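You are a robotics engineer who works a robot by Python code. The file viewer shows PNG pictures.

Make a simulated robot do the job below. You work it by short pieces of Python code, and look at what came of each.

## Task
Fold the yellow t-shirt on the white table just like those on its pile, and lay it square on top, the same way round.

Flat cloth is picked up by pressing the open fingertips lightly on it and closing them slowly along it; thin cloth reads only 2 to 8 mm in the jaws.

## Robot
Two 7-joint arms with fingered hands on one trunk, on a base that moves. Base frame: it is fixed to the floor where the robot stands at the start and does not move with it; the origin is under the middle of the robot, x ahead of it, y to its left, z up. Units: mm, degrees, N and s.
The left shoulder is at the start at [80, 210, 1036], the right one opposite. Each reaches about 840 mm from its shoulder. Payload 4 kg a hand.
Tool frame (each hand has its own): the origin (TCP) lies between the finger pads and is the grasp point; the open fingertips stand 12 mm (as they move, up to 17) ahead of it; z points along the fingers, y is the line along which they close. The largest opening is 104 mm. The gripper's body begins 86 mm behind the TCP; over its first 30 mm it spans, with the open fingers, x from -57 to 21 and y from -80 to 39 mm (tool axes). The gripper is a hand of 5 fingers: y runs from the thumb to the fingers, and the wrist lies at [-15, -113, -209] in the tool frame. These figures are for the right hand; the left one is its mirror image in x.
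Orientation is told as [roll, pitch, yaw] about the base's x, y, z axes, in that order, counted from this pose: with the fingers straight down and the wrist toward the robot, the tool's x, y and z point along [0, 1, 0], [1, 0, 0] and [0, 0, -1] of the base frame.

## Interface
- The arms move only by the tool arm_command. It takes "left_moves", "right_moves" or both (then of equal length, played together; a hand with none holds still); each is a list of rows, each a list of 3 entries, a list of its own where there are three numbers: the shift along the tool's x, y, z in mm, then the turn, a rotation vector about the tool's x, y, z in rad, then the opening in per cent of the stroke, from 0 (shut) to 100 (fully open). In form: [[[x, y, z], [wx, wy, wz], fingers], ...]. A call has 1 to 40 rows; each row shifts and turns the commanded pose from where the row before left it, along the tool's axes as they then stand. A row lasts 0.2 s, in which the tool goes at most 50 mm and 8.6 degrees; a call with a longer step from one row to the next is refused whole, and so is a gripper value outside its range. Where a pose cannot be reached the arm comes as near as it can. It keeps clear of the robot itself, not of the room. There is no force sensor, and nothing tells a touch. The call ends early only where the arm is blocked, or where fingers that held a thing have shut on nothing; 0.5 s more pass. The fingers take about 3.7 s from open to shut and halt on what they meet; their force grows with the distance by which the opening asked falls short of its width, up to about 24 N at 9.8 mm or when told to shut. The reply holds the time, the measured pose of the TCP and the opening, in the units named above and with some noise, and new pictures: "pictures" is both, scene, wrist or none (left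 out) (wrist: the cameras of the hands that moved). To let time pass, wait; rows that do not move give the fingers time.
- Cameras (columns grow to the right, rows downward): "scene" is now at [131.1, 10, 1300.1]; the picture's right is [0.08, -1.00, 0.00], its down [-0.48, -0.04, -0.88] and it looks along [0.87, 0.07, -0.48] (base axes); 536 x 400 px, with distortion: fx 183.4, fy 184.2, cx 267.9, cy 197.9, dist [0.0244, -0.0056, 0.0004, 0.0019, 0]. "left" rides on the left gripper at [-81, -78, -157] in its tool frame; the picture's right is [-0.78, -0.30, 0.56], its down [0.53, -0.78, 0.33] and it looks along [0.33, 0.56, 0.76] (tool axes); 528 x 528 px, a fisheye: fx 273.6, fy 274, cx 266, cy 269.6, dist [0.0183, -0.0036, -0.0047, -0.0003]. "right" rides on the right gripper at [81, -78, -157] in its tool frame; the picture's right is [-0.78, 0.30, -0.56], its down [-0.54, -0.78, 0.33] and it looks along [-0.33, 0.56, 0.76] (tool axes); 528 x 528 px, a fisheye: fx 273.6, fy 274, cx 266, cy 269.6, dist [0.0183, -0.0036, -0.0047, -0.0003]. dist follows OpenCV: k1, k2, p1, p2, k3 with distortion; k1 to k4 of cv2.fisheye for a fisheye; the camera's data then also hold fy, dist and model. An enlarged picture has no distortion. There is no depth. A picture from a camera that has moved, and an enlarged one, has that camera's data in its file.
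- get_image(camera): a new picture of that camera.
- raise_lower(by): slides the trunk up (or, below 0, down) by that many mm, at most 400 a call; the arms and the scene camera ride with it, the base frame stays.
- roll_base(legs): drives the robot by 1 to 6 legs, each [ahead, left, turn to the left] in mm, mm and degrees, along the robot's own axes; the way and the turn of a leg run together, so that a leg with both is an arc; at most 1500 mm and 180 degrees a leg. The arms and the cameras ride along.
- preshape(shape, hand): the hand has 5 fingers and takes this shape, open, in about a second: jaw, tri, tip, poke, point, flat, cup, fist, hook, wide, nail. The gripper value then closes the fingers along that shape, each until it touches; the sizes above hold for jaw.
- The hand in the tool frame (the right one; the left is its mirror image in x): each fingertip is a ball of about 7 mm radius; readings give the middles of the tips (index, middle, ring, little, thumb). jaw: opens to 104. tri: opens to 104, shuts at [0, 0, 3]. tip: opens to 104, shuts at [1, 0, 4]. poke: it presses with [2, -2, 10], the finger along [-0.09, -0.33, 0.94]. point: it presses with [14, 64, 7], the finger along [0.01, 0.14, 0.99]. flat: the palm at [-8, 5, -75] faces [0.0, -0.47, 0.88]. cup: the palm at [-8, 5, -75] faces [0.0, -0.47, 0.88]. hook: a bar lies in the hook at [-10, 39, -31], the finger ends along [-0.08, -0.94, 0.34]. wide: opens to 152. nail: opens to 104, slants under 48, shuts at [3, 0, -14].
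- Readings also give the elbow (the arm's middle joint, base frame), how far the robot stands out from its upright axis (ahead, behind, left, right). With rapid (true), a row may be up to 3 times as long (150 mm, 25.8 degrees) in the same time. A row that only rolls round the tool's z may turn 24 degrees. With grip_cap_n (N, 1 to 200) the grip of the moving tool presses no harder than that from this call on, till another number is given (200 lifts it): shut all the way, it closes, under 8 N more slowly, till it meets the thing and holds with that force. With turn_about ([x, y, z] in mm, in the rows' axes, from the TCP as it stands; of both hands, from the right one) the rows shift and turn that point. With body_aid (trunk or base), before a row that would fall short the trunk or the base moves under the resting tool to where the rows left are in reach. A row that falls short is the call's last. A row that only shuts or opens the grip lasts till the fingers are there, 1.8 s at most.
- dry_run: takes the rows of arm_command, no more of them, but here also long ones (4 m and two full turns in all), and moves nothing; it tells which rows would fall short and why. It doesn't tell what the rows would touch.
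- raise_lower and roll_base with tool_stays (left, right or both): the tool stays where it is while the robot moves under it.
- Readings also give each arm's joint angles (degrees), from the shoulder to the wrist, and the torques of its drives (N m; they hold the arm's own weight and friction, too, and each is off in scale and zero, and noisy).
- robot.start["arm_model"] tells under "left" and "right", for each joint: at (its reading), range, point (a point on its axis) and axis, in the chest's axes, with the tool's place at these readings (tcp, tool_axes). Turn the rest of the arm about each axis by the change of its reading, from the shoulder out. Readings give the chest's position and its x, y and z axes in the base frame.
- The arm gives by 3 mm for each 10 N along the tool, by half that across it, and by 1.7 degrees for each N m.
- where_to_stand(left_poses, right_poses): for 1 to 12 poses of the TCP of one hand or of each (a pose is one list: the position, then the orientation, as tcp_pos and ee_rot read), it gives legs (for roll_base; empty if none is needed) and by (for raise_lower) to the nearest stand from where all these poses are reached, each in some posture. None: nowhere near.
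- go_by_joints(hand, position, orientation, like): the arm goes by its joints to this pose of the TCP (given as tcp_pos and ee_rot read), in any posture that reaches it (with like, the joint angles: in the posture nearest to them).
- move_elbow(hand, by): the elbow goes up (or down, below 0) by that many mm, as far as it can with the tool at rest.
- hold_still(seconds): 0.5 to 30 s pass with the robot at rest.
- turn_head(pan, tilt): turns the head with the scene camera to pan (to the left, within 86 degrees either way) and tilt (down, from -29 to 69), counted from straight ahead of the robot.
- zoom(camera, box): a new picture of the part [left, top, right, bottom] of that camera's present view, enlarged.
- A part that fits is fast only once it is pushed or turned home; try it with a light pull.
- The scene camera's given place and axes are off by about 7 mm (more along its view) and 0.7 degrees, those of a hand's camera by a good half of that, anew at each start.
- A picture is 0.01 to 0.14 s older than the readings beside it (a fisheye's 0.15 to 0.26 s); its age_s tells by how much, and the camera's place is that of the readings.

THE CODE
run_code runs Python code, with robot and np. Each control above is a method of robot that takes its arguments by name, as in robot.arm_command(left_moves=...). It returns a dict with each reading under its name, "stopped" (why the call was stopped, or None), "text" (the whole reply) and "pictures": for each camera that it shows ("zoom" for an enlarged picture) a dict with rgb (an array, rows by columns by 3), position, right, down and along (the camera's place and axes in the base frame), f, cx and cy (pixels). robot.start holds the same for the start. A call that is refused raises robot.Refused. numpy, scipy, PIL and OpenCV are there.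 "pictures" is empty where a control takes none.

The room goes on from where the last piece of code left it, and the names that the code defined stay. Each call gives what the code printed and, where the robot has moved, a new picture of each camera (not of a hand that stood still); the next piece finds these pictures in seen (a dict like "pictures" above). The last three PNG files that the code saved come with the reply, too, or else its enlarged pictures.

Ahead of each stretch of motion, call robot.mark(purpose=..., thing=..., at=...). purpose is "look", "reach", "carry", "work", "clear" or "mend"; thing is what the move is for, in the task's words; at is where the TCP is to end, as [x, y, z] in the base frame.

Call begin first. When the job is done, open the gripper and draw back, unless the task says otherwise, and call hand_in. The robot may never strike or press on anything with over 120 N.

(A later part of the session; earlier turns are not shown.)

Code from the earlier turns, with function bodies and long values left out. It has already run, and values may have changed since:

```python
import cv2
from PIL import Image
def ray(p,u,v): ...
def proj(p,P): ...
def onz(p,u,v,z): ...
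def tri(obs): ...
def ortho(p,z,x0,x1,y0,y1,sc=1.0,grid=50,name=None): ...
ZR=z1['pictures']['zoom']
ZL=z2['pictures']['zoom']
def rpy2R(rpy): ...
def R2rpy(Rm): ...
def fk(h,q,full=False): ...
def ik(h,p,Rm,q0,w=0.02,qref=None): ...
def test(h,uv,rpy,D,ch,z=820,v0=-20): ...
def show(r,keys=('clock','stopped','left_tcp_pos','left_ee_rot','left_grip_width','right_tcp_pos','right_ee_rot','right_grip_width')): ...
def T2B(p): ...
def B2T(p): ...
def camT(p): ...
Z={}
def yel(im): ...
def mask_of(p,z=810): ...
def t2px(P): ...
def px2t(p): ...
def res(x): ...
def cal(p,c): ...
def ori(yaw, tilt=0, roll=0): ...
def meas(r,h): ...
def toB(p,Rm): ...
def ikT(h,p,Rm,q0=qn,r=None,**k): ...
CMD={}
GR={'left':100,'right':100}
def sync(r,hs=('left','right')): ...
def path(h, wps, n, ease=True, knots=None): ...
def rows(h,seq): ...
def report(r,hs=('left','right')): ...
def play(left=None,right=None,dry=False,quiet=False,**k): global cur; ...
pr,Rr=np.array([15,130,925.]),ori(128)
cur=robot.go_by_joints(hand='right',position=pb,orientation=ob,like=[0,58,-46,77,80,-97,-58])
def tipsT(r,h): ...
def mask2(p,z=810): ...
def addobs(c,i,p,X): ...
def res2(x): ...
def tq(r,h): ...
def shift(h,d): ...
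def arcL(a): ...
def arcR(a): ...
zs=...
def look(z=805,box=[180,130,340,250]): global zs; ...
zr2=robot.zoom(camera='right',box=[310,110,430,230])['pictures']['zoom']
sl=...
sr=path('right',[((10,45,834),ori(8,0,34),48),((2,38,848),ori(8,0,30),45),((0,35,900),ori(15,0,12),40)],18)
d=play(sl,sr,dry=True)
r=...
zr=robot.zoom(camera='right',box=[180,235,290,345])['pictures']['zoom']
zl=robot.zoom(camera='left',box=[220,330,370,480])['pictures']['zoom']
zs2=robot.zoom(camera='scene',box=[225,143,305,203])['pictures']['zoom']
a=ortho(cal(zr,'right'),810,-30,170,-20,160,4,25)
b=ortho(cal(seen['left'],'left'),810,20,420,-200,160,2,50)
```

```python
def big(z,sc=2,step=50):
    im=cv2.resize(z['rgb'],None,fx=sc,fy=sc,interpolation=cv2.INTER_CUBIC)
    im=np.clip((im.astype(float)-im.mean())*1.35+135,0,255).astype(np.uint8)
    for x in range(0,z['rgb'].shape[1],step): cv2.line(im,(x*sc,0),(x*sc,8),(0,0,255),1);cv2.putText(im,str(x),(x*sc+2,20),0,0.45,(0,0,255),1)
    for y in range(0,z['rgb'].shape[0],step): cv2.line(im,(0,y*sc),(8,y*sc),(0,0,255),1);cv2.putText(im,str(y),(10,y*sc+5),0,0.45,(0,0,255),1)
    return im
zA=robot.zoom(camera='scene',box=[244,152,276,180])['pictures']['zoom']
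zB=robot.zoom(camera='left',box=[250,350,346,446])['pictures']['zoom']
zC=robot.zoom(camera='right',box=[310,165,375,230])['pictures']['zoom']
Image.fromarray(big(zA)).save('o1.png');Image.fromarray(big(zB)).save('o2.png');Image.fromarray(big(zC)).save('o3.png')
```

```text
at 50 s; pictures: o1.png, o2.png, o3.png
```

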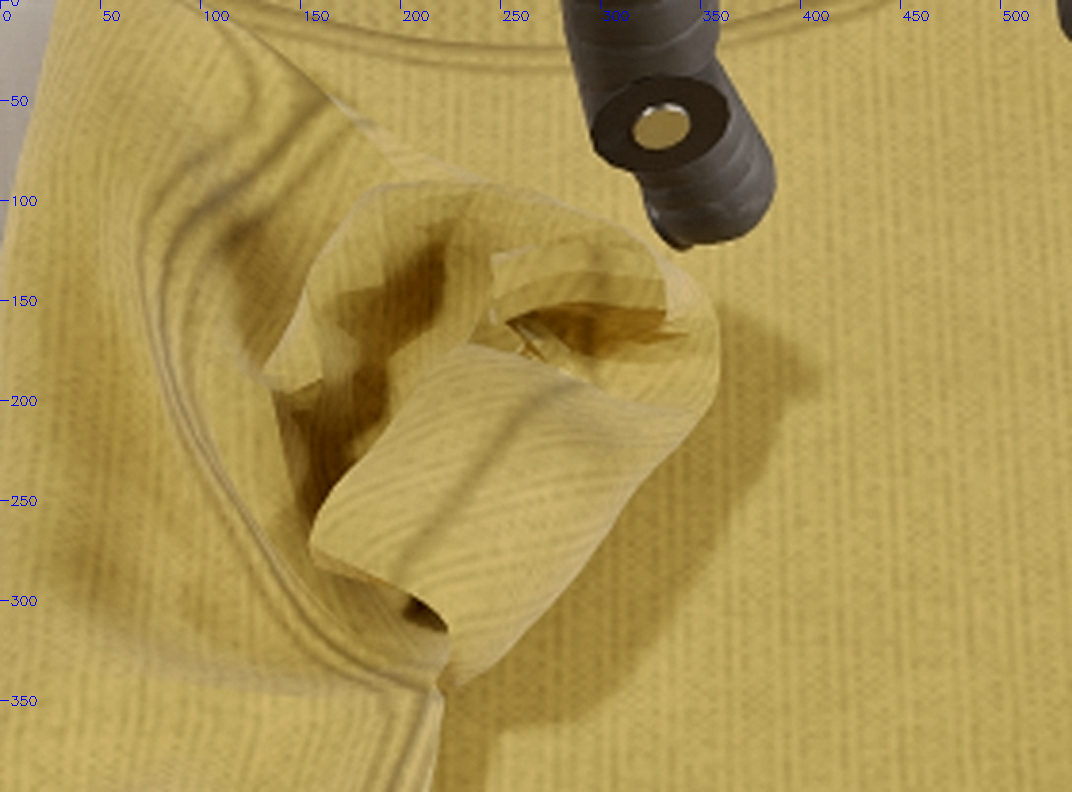

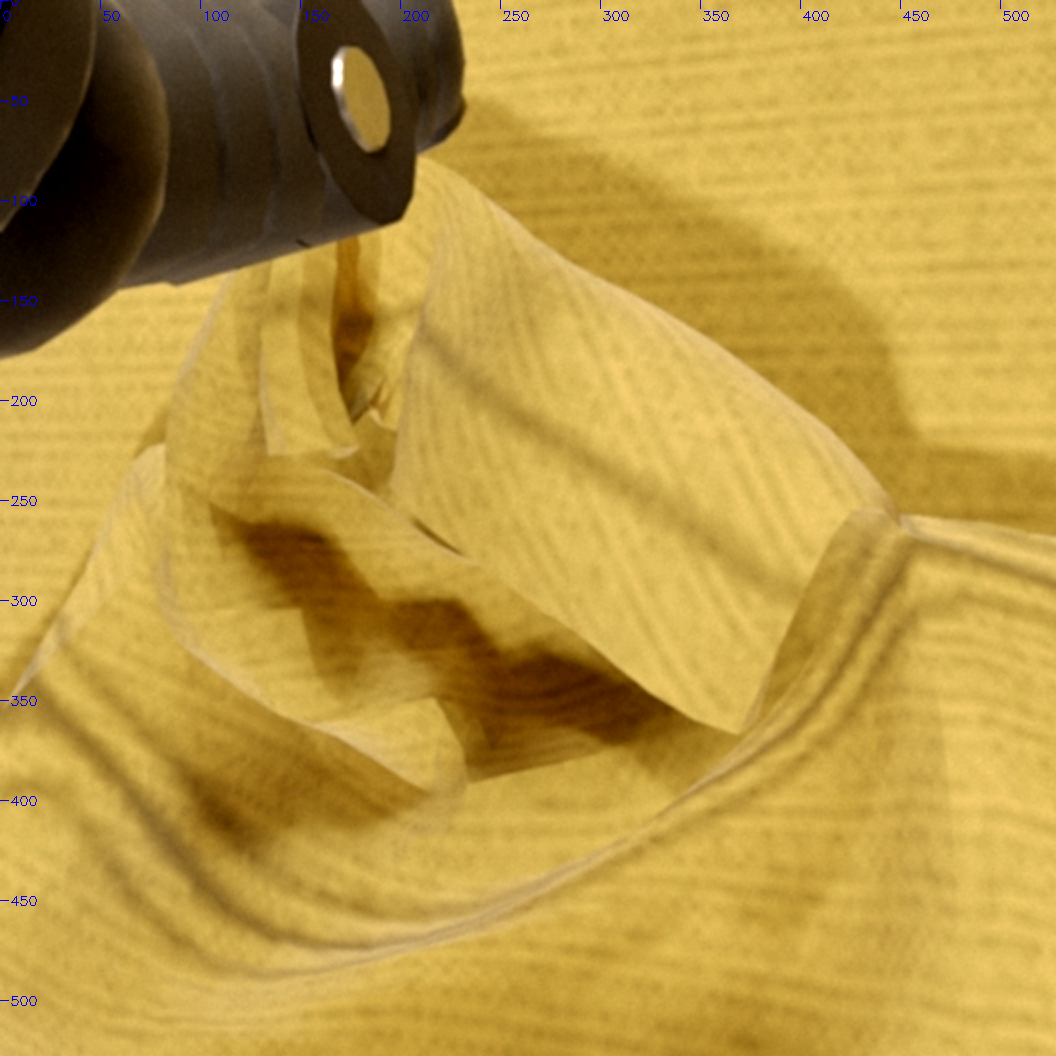

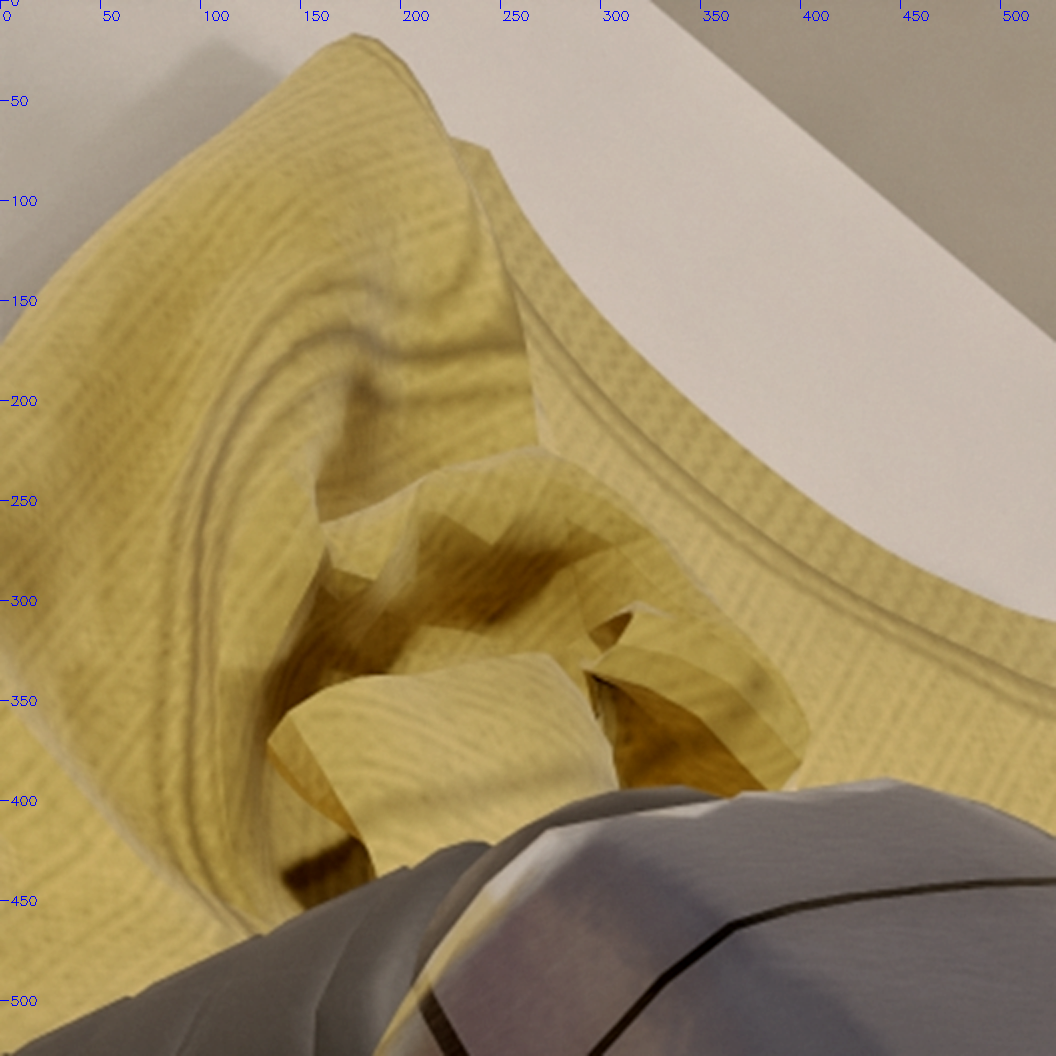

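```python
A_,B_,C_=cal(zA,'scene'),cal(zB,'left'),cal(zC,'right')
for n,a,b,c in [('lower corner',(155,272),(369,367),(135,370)),('edge at pinch',(232,172),(197,243),(275,327)),('tab left',(246,128),(134,226),(318,301)),('tab2',(250,160),(178,225),(296,333)),('armpit',(220,345),(452,262),None),('wrinkle',(133,189),(218,398),(161,262)),('wrinkle top',(190,93),(84,300),(268,224)),('tip',(332,157),None,(398,392))]:
    print(n,tri([(P,*q) for P,q in((A_,a),(B_,b),(C_,c)) if q]))
print(B2T(cur['left_elbow']),B2T(cur['right_elbow']),cur['left_joint angles'],cur['right_joint angles'])
```

```text
lower corner (array([233.9,  40.9, 829.7]), [0.1, 2.1, 2.2])
edge at pinch (array([268.4,  21.7, 833.1]), [1.2, 1.3, 0.7])
tab left (array([282.2,  18.1, 835.6]), [1.1, 1.8, 1.2])
tab2 (array([273.4,  17.5, 832.3]), [1.3, 2.2, 1.0])
armpit (array([221.6,  25. , 814.7]), [1.0, 1.0])
wrinkle (array([267.3,  49.2, 828.3]), [1.6, 2.2, 1.1])
wrinkle top (array([300.7,  34.6, 830. ]), [0.7, 0.6, 0.2])
tip (array([262. ,  -5.7, 844.2]), [0.5, 0.5])
[   9.64967788  284.01387944 1036.        ] [-101.96901256 -252.61100625  881.        ] [15.7, 72.0, -65.6, 67.1, 77.7, -69.6, -26.9] [2.2, 33.8, -59.1, 124.6, 10.3, -107.2, 56.5]
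at 50 s; pictures: none, as the robot has not moved
```

```python
def tipvec(h,name,g):
    w=g*1.04;y=w/2+7
    v={'index':[6,y,3.6],'middle':[-11,y,4],'ring':[-27.5,y,0],'thumb':[0,-y,2.7]}[name]
    v=np.array(v,float)
    if h=='left':v[0]*=-1
    return v
def attip(h,name,P,Rm,g): return (np.array(P,float)-Rm@tipvec(h,name,g),Rm,g)
robot.mark(purpose='mend',thing='rolled left cuff of the yellow t-shirt',at=toB([212,-88,835],Rr)[0])
Rs=ori(70,-10)
sl=path('left',[((215,90,925),ori(-65),40),((130,175,915),ori(-60),40),((35,150,880),ori(-55),40)],24)
sr=path('right',[((50,-50,915),ori(35,0,4),55),((170,-50,910),ori(60,-5),70),attip('right','middle',(273,58,858),Rs,72)],24)
d=play(sl,sr,dry=True)
if 'every row is in reach' in d['text']:
    r=play(sl,sr);print(tipsT(r,'right').round(1))
    a=look();Image.fromarray(a).save('o1.png')
```

```text
left_moves max step 23.0 0.9
right_moves max step 20.6 4.0
every row is in reach
left fingertips at the last pose, as now bent (base frame): [[702.0, 290.0, 877.0], [713.0, 303.0, 877.0], [725.0, 314.0, 881.0], [737.0, 325.0, 893.0], [664.0, 333.0, 878.0]]
right fingertips at the last pose, as now bent (base frame): [[921.0, 263.0, 861.0], [937.0, 261.0, 861.0], [955.0, 261.0, 864.0], [969.0, 263.0, 876.0], [920.0, 207.0, 872.0]]
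t 55.2 stopped None
left T [ 33.4 150.1 880.7] dev [-1.6  0.1  0.7] rot dev [-0.1 -0.2 -0.2] w 41.6
right T [248.2  21.2 869.1] dev [ 0.3 -0.1 -0.6] rot dev [-0.   0.5  0.2] w 74.3
[[256.7  64.2 857.4]
 [273.3  57.7 857.9]
 [288.9  52.8 861.1]
 [302.8  48.8 873.5]
 [233.4 -21.3 874.3]]
at 55 s; pictures: scene, right, left, o1.png
```

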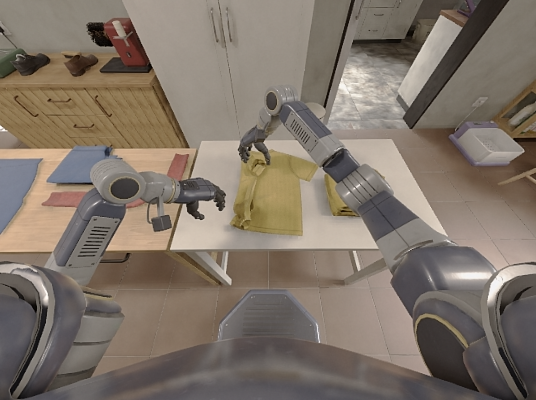

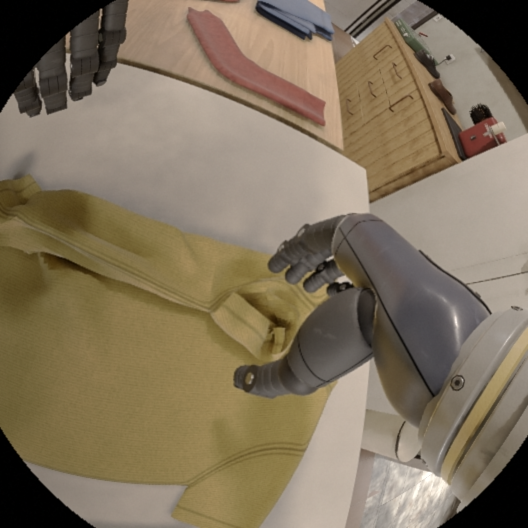

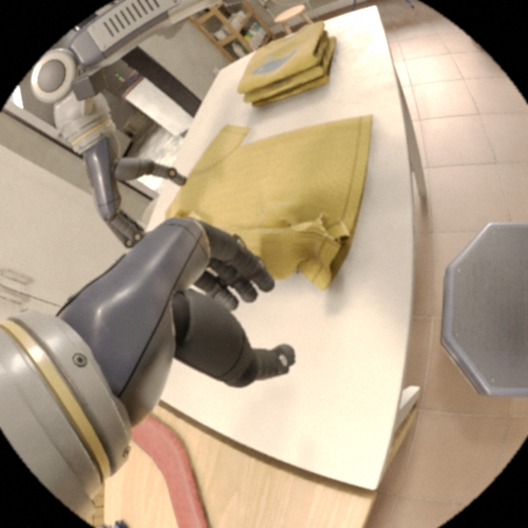

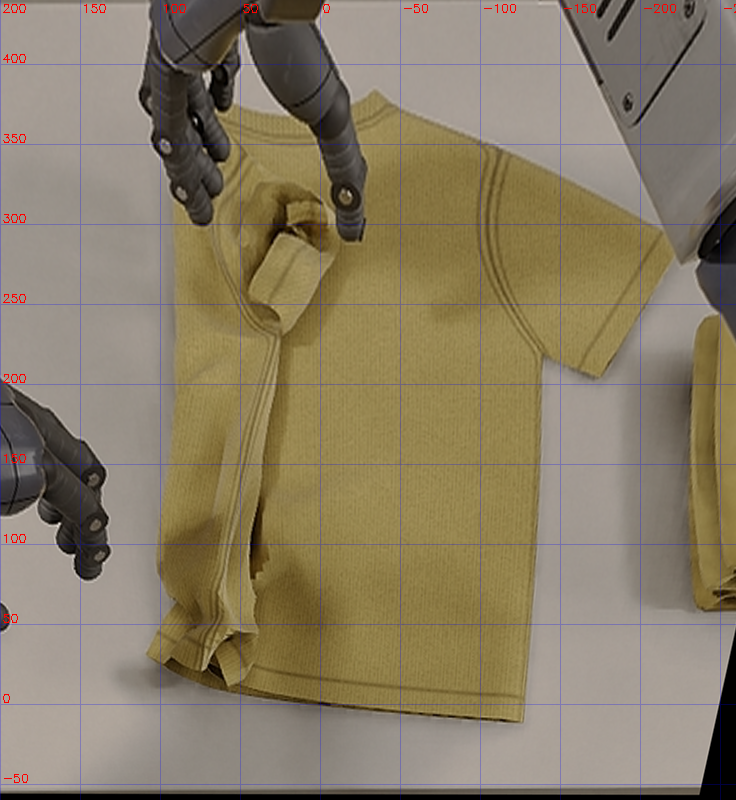

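```python
sr=path('right',[attip('right','middle',(271,54,826),Rs,72),attip('right','middle',(266,40,819),Rs,72),attip('right','middle',(256,10,818),Rs,72),attip('right','middle',(248,-15,817),Rs,72)],16)
r=play(right=sr);print(tipsT(r,'right').round(1))
a=look();Image.fromarray(a).save('o1.png')
zr=robot.zoom(camera='right',box=[200,210,380,390])['pictures']['zoom'];Image.fromarray(zr['rgb']).save('o2.png')
```

```text
t 58.8 stopped None
right T [223.  -51.8 828.7] dev [ 0.  -0.1  0. ] rot dev [0.  0.4 0.1] w 74.3
[[231.6  -8.8 817.1]
 [248.2 -15.3 817.6]
 [263.8 -20.2 820.9]
 [277.6 -24.3 833.3]
 [208.1 -94.2 833.9]]
at 59 s; pictures: scene, right, o1.png, o2.png
```

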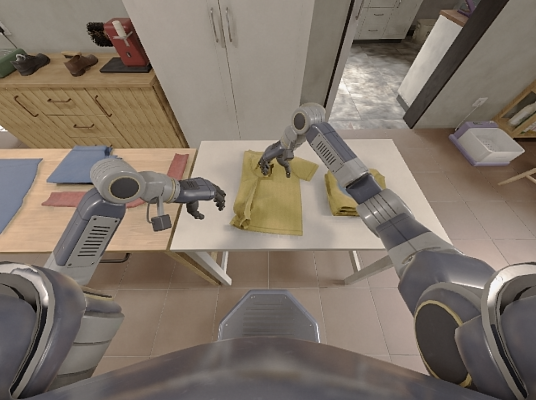

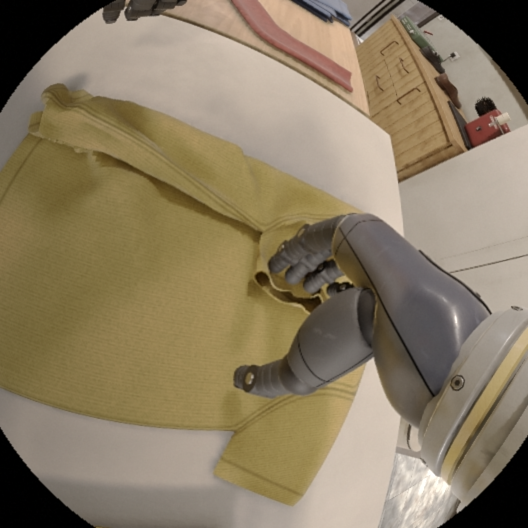

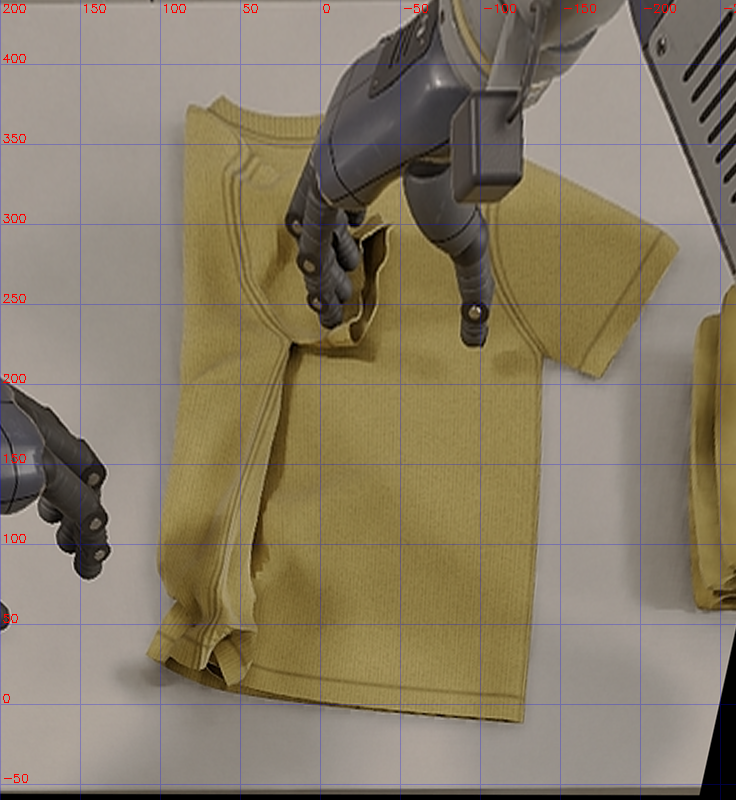

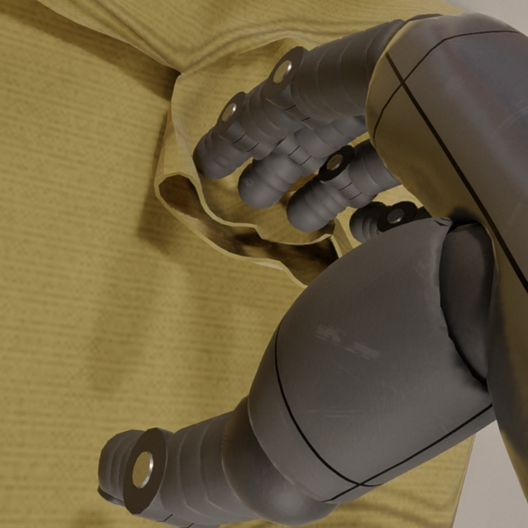

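```python
sr=path('right',[attip('right','middle',(246,-22,825),Rs,72),attip('right','middle',(242,-34,825),Rs,72),attip('right','middle',(240,-39,815),Rs,72)],8)
CM0=CMD['right'];CMD['right']=(sr[-1][0],sr[-1][1])
sr+=path('right',[attip('right','middle',(238,-42,835),Rs,72),((215,-60,890),ori(62,-3),50)],8)
CMD['right']=CM0
r=play(right=sr)
a=look();Image.fromarray(a).save('o1.png')
zA=robot.zoom(camera='scene',box=[222,200,268,238])['pictures']['zoom']
zB=robot.zoom(camera='left',box=[270,200,366,296])['pictures']['zoom']
Image.fromarray(big(zA)).save('o2.png');Image.fromarray(big(zB)).save('o3.png')
```

```text
t 62.6 stopped None
right T [215.3 -59.8 890.5] dev [0.3 0.2 0.5] rot dev [-0.2  0.2 -0. ] w 52.5
at 63 s; pictures: scene, right, o1.png, o2.png, o3.png
```

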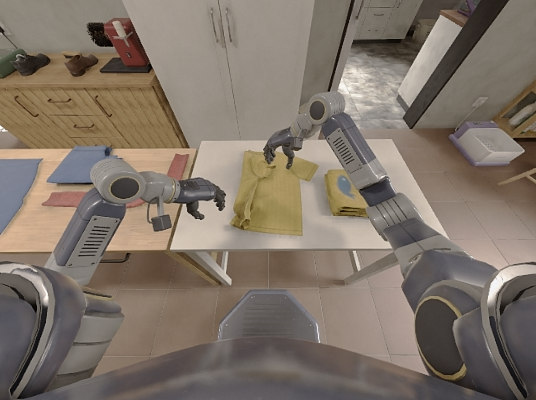

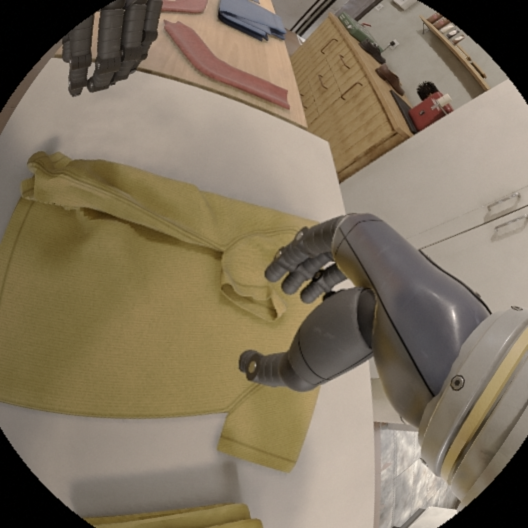

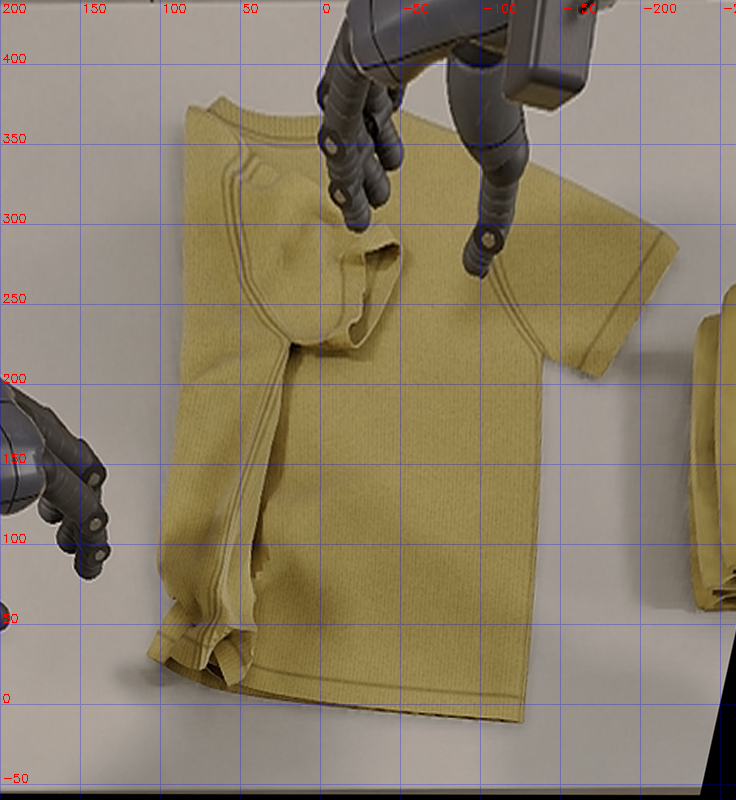

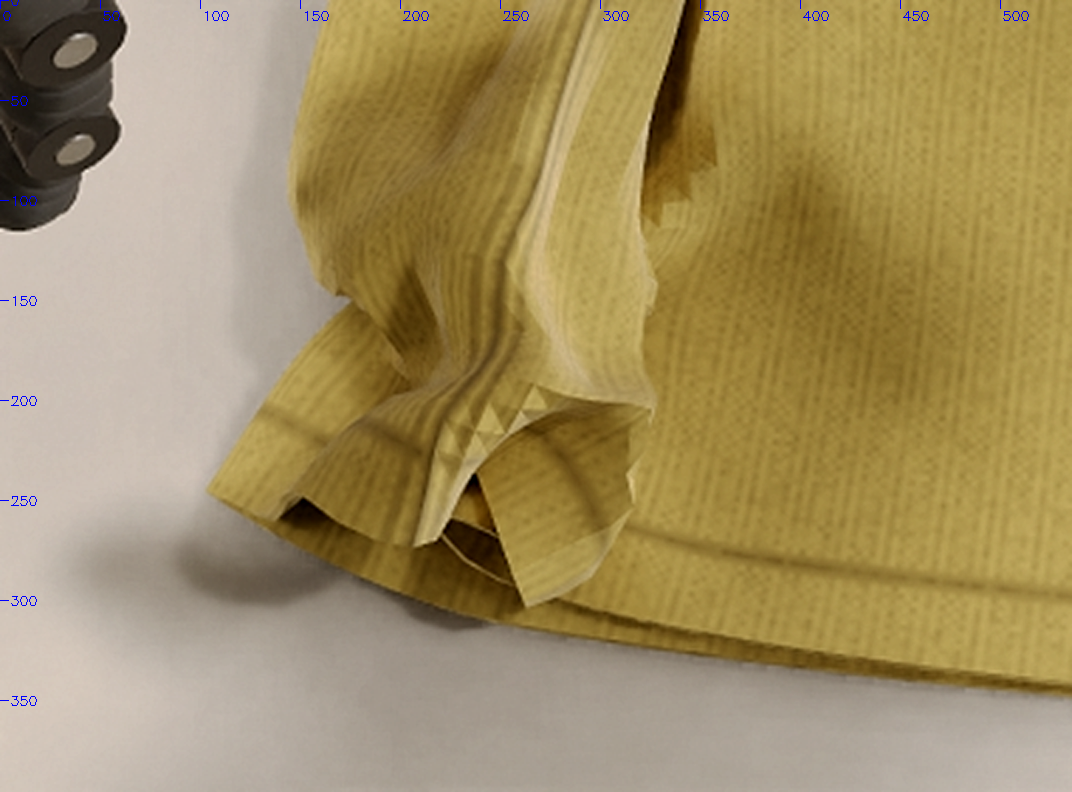

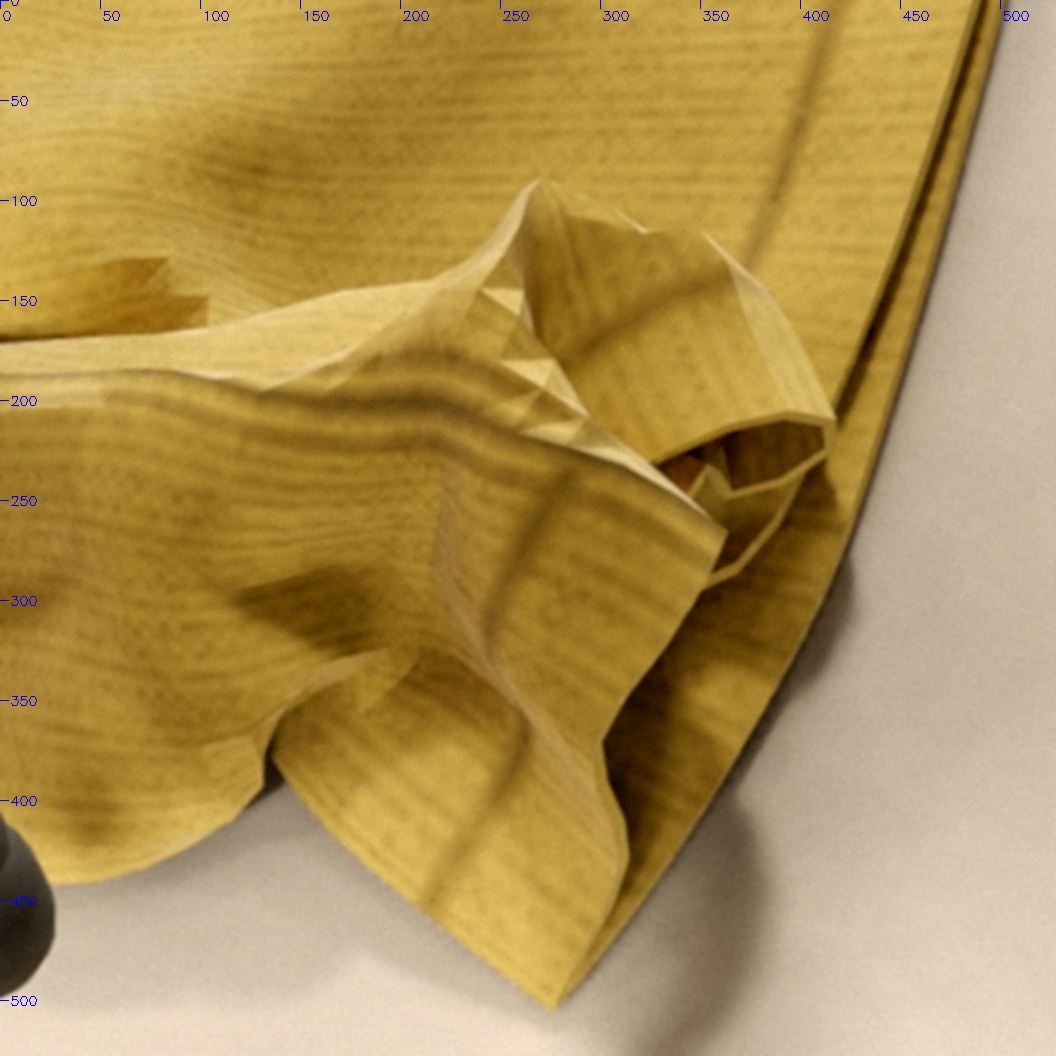

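```python
A_,B_=cal(zA,'scene'),cal(zB,'left')
for n,a,b in [('fold end',(104,246),(278,503)),('seam corner',(215,271),(362,266)),('back tip',(264,302),(417,211)),('pleat peak',(326,205),(270,90)),('kink',(178,153),(136,374)),('front hem',(151,249),(313,430)),('body bump',(358,82),(83,130)),('seam',(255,130),(100,200))]:
    print(n,tri([(A_,*a),(B_,*b)]))
for p,Rm in [attip('left','middle',(110,82,822),ori(15,-8),70),attip('left','middle',(0,60,816),ori(15,-8),70)][:]if False else []:pass
for P in [(110,82,822),(0,60,816)]:
    p,Rm,g=attip('left','middle',P,ori(12,-8),70);print(p.round(),ikT('left',p,Rm,q0=cur['left_joint angles']))
print(B2T(cur['left_elbow']),B2T(cur['right_elbow']),cur['left_joint angles'],cur['right_joint angles'])
```

```text
fold end (array([ 32.3, 109. , 800.4]), [0.3, 0.3])
seam corner (array([ 14.6,  70.1, 819.6]), [0.6, 0.6])
back tip (array([  8.9,  55.8, 810.7]), [0.1, 0.1])
pleat peak (array([ 33.5,  36.9, 827. ]), [0.1, 0.1])
kink (array([ 61. ,  87. , 809.9]), [0.3, 0.3])
front hem (array([ 29.5,  94.2, 800. ]), [2.1, 2.1])
body bump (array([ 86.1,  30.4, 810.2]), [0.5, 0.5])
seam (array([ 59.3,  60.1, 832.7]), [2.5, 2.5])
[ 71.  62. 832.] (array([  31.,   40.,  -76.,  115.,   15., -108.,   66.]), np.float64(0.0), np.float64(0.0), array([-106.,  302.,  904.]), array([ -14.,   60., 1055.]))
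[-39.  40. 826.] (array([  62.,   -6., -108.,  129.,  -32., -111.,   41.]), np.float64(0.0), np.float64(0.0), array([-286.,  178.,  838.]), array([-124.,   38., 1049.]))
[-223.28691852  409.17594262  933.        ] [ -31.33333878 -315.97978081  962.        ] [76.1, 48.0, -78.5, 123.7, 69.3, -84.4, -18.3] [17.2, 57.0, -46.2, 76.9, 57.5, -85.7, -24.8]
at 63 s; pictures: none, as the robot has not moved
```

```python
robot.mark(purpose='mend',thing='bunched left hem end of the yellow t-shirt',at=toB([8,68,815],Rr)[0])
def chain(h,segs):
    c0,g0=CMD[h],GR[h];out=[]
    for wps,n,kw in segs:
        q=path(h,wps,n,**kw);out+=q;CMD[h]=(q[-1][0],q[-1][1]);GR[h]=q[-1][2]
    CMD[h],GR[h]=c0,g0
    return out
Rh=ori(70,-10)
sr=path('right',[attip('right','middle',(250,50,850),Rh,40),attip('right','middle',(250,62,810),Rh,40)],20)
Rl=ori(-90,8)
sl=path('left',[attip('left','thumb',(42,140,835),Rl,8),attip('left','thumb',(42,118,819),Rl,8),attip('left','thumb',(41,98,816),Rl,8),attip('left','thumb',(41,96,810),Rl,8)],20,knots=[0,0.5,0.7,0.88,1])
d=play(sl,sr,dry=True)
if 'every row is in reach' in d['text']:
    r=play(sl,sr);print(tipsT(r,'left').round(1),tipsT(r,'right').round(1))
    a=look();Image.fromarray(a).save('o1.png')
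    zl=robot.zoom(camera='left',box=[210,220,380,390])['pictures']['zoom'];Image.fromarray(zl['rgb']).save('o2.png')
```

```text
left_moves max step 9.8 4.7
right_moves max step 9.1 1.0
every row is in reach
left fingertips at the last pose, as now bent (base frame): [[706.0, 223.0, 815.0], [722.0, 227.0, 815.0], [738.0, 230.0, 819.0], [754.0, 233.0, 831.0], [699.0, 280.0, 808.0]]
right fingertips at the last pose, as now bent (base frame): [[900.0, 285.0, 809.0], [917.0, 281.0, 809.0], [934.0, 281.0, 813.0], [950.0, 289.0, 823.0], [898.0, 219.0, 822.0]]
t 67.8 stopped None
left T [ 39.1  84.9 814.6] dev [-1.9 -0.4  0.4] rot dev [ 0.  -0.1  0.3] w 8.6
right T [231.   41.  819.5] dev [0.4 0.3 0.7] rot dev [-0.2  0.1  0.1] w 41.6
[[ 33.6  73.3 812.3]
 [ 49.7  72.7 812.2]
 [ 66.6  73.3 815.9]
 [ 82.5  72.6 828.4]
 [ 39.4  96.9 810.3]] [[233.6  67.5 810.5]
 [250.2  62.6 810.5]
 [266.8  58.5 814.3]
 [282.3  57.7 827.9]
 [221.   13.4 821.7]]
at 68 s; pictures: scene, right, left, o1.png, o2.png
```

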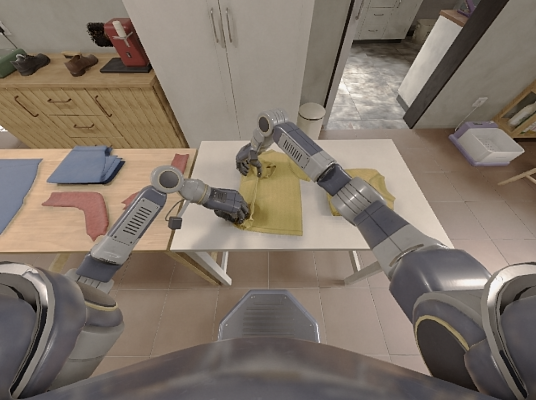

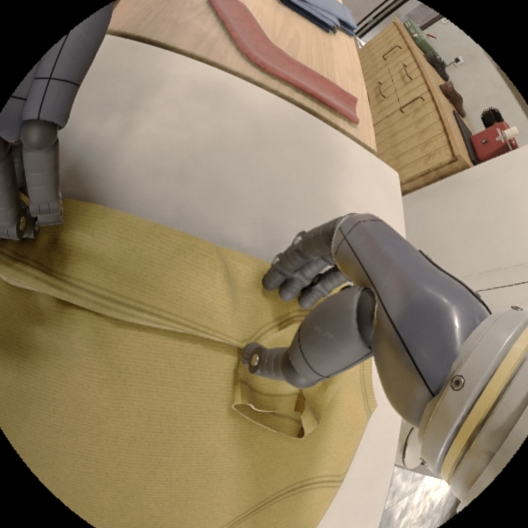

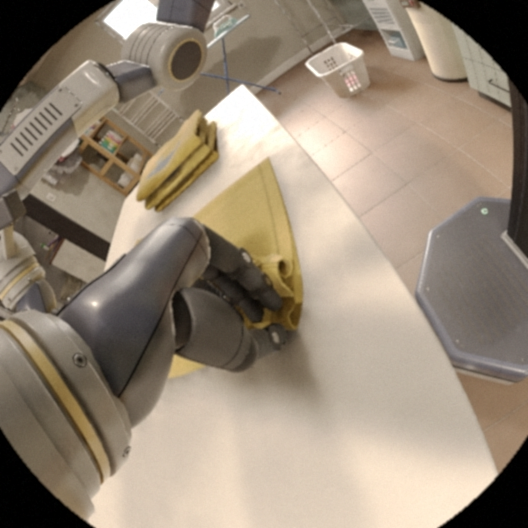

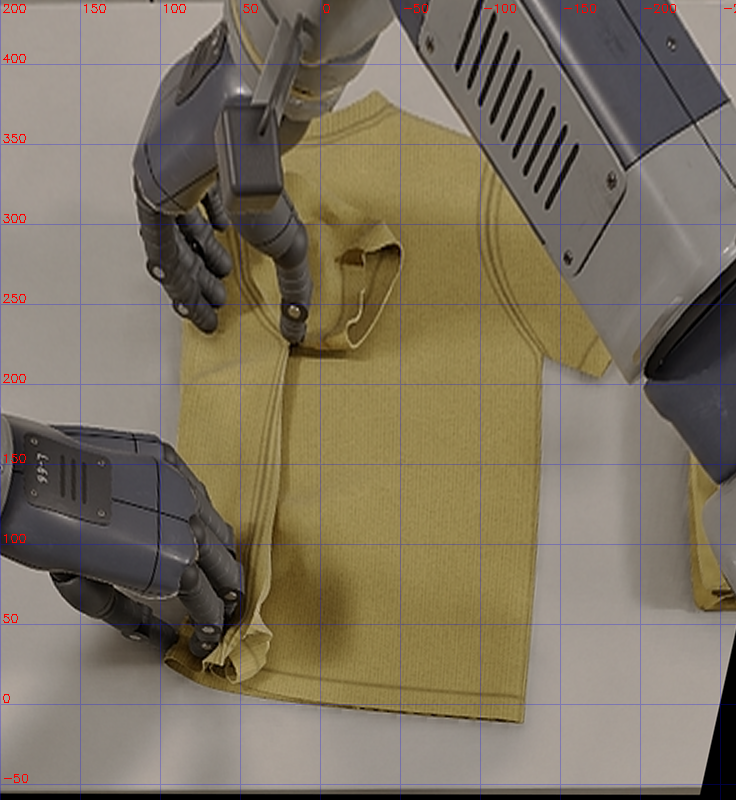

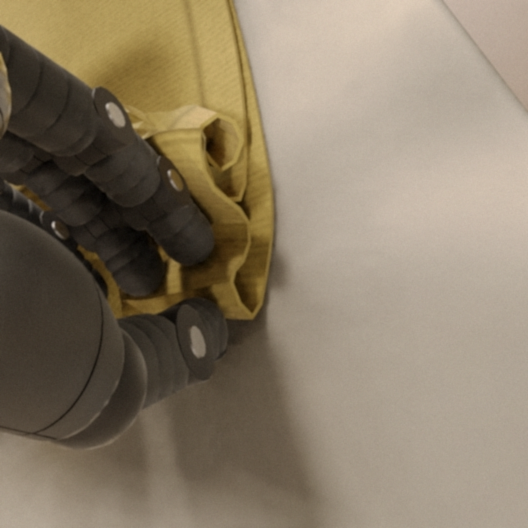

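```python
Rl2=ori(-90,-6)
sl=chain('left',[([attip('left','middle',(51,73,807.5),Rl2,8)],4,{}),([attip('left','middle',(17,81,807.5),Rl2,8)],9,{})])
sr=chain('right',[([attip('right','middle',(250,62,808),Rh,40)],4,{})]);sr+=[sr[-1]]*9
r=play(sl,sr);print(tipsT(r,'left').round(1),tipsT(r,'right').round(1))
a=look();Image.fromarray(a).save('o1.png')
zl=robot.zoom(camera='left',box=[210,220,380,390])['pictures']['zoom'];Image.fromarray(zl['rgb']).save('o2.png')
```

```text
t 70.9 stopped None
left T [  4.7  90.8 814. ] dev [-1.3 -0.8  1.4] rot dev [-0.2 -0.1 -0. ] w 8.4
right T [231.1  40.8 819.1] dev [0.6 0.1 2.3] rot dev [-0.  -0.1  0.1] w 42.0
[[ -0.9  80.2 809. ]
 [ 15.2  79.5 808.7]
 [ 32.1  79.1 812.5]
 [ 48.   75.4 824.5]
 [  5.  103.5 812.7]] [[234.7  68.5 809.6]
 [250.4  62.5 810.2]
 [267.   58.4 814.1]
 [282.5  57.5 827.6]
 [221.2  13.3 821.2]]
at 71 s; pictures: scene, left, o1.png, o2.png
```

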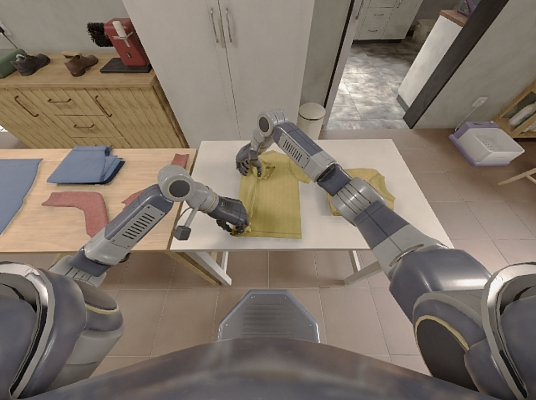

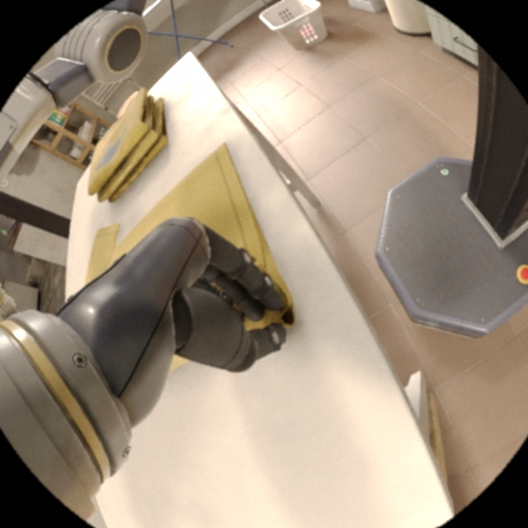

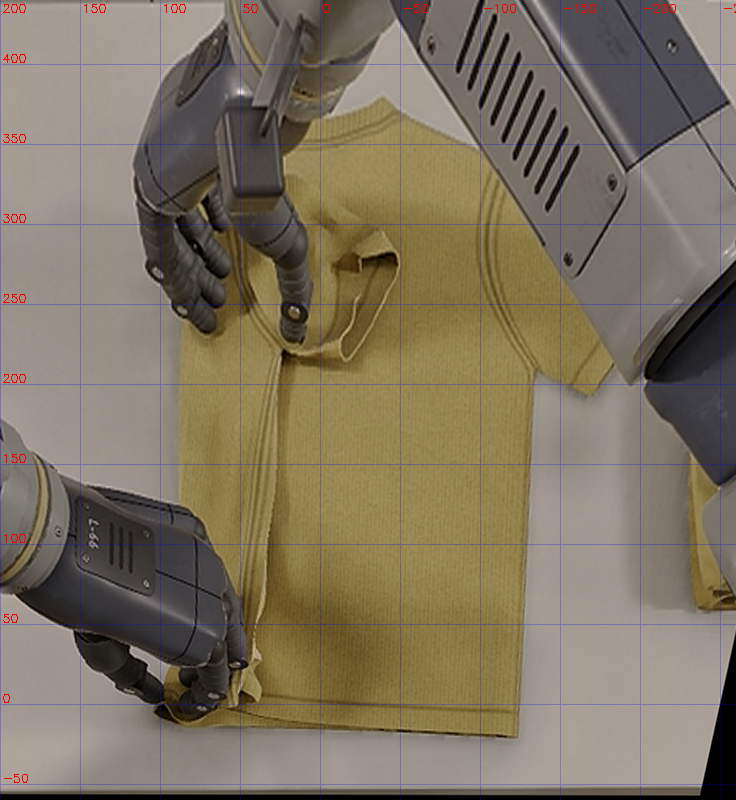

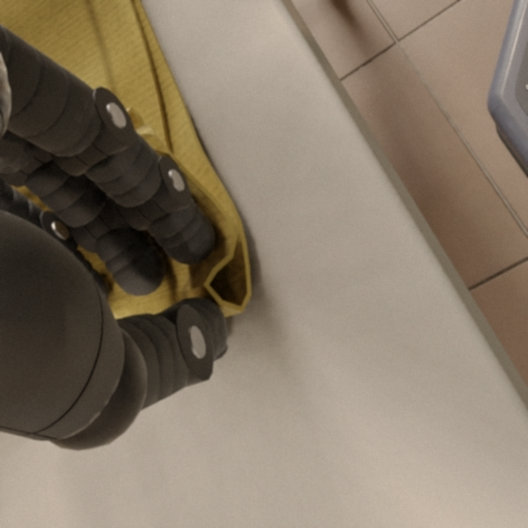

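```python
Rl3=ori(-90,9)
sl=chain('left',[([attip('left','thumb',(8,100,822),ori(-90,2),8),attip('left','thumb',(9,85,817),Rl3,8),attip('left','thumb',(9,83,808),Rl3,8)],7,{}),
                 ([attip('left','thumb',(9,83,808),ori(-90,7),46)],9,dict(ease=False))])
sl+=[sl[-1]]
r=play(left=sl);print(tipsT(r,'left').round(1))
sl=path('left',[(CMD['left'][0]+[0,-3,25],None,42),((0,-10,885),ori(-75),36)],12)
sr=path('right',[(CMD['right'][0]+[0,-3,30],None,40),((235,-110,895),ori(72),36)],12)
r=play(sl,sr)
a=look();Image.fromarray(a).save('o1.png')
Image.fromarray(ortho(cal(robot.get_image(camera='right')['pictures']['right'],'right'),805,-60,440,-260,200,1.6,50)).save('o2.png')
```

```text
t 75.2 stopped None
left T [  6.9  52.7 814.7] dev [-2.1  0.   0.3] rot dev [ 0.1 -0.  -0.2] w 39.9
[[  0.9  29.  814. ]
 [ 17.7  24.2 814.5]
 [ 34.   28.5 817.9]
 [ 49.8  28.4 829.6]
 [  6.9  75.5 810. ]]
t 78.3 stopped None
left T [ -1.7 -10.  885.2] dev [-1.7  0.   0.2] rot dev [-0.3 -0.1 -0.1] w 38.6
right T [ 235.4 -110.3  895.3] dev [ 0.4 -0.3  0.3] rot dev [-0.2  0.5 -0.1] w 37.8
at 78 s; pictures: scene, right, left, o1.png, o2.png
```

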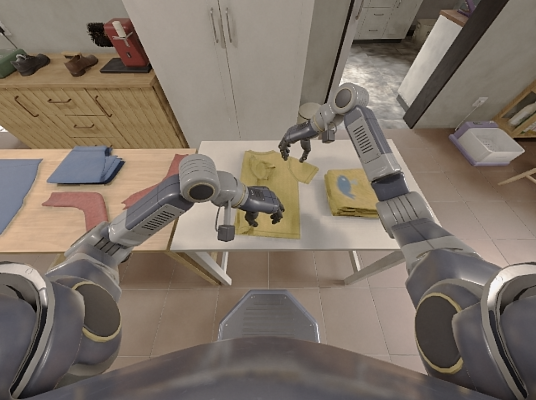

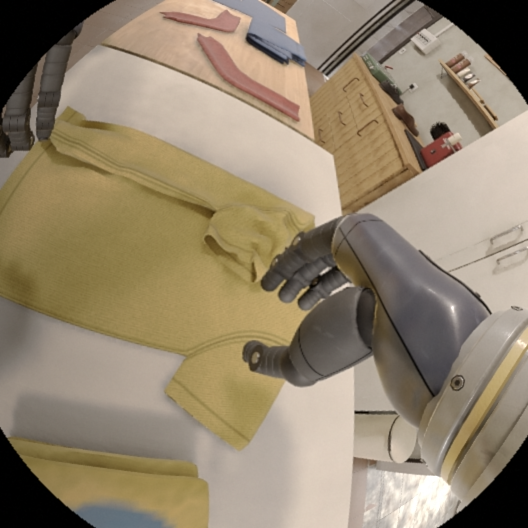

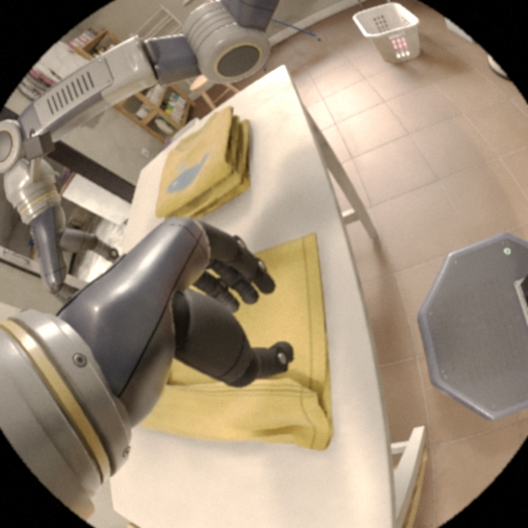

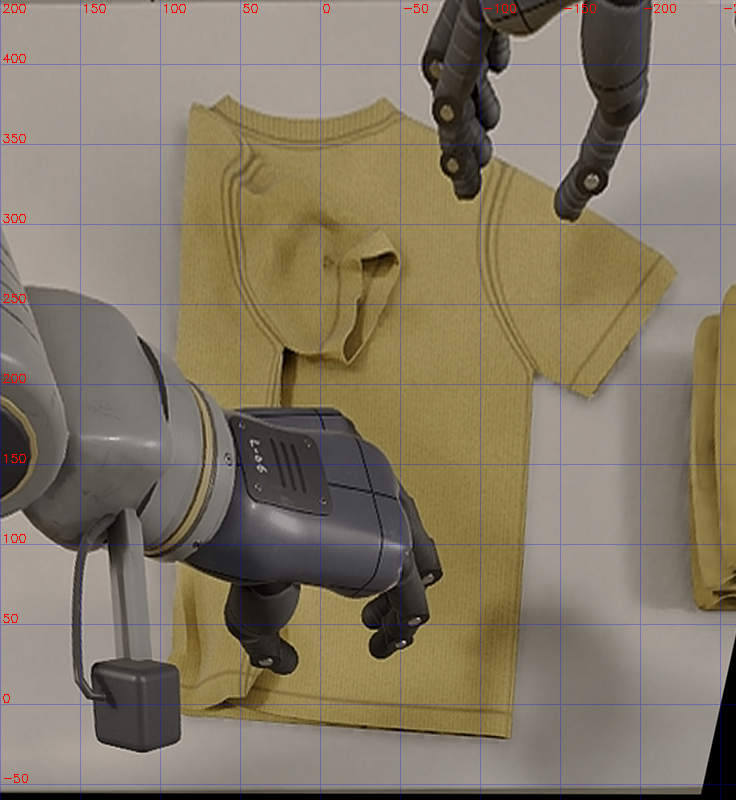

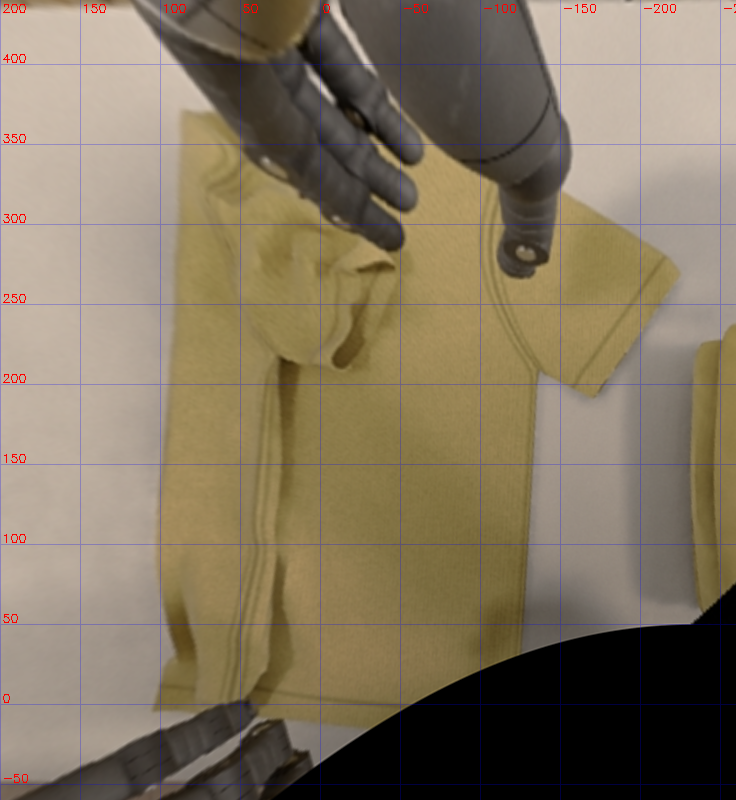

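```python
zP=robot.zoom(camera='left',box=[145,100,265,220])['pictures']['zoom']
S1=cal(Z['S1a'],'scene');ZRc=cal(ZR,'right');ZLc=cal(ZL,'left')
def o2px(p,z,x1,y1,sc,px,py): return proj(p,[x1-(py+.5)/sc,y1-(px+.5)/sc,z])[0]
S1raw=camT(Z['S1a'])
for n,a,b,c in [('neck far',(501,281),(249,172),(724,252)),('neck near',(498,440),(379,154),(734,526)),('eye',(242,129),(119,318),(287,282)),('fold near',(97,303),(205,392),(143,645)),('shoulder near',None,(417,181),(664,658)),('bottom shoulder',None,(406,250),(571,741))]:
    ob=[(S1,*o2px(S1raw,858,280,-190,3,*c)),(ZLc,*b)]+([(ZRc,*a)] if a else [])
    print(n,tri(ob))
a=ortho(S1,850,10,280,-460,-190,2.6,50)
b=ortho(ZRc,850,10,280,-460,-190,2.6,50)
Image.fromarray(np.hstack([a,b])).save('o1.png');Image.fromarray(zP['rgb']).save('o2.png')
```

```text
neck far (array([ 189. , -429.1,  848.1]), [1.3, 1.5, 0.2])
neck near (array([  97.3, -431.5,  850.5]), [1.1, 0.8, 0.4])
eye (array([ 172.7, -280.5,  856.1]), [1.5, 1.2, 0.5])
fold near (array([  60. , -239.4,  845.4]), [2.3, 2.4, 1.2])
shoulder near (array([  56.1, -410.4,  848.3]), [0.1, 0.1])
bottom shoulder (array([  50.1, -410.6,  805.3]), [0.5, 0.5])
at 78 s; pictures: o1.png, o2.png
```

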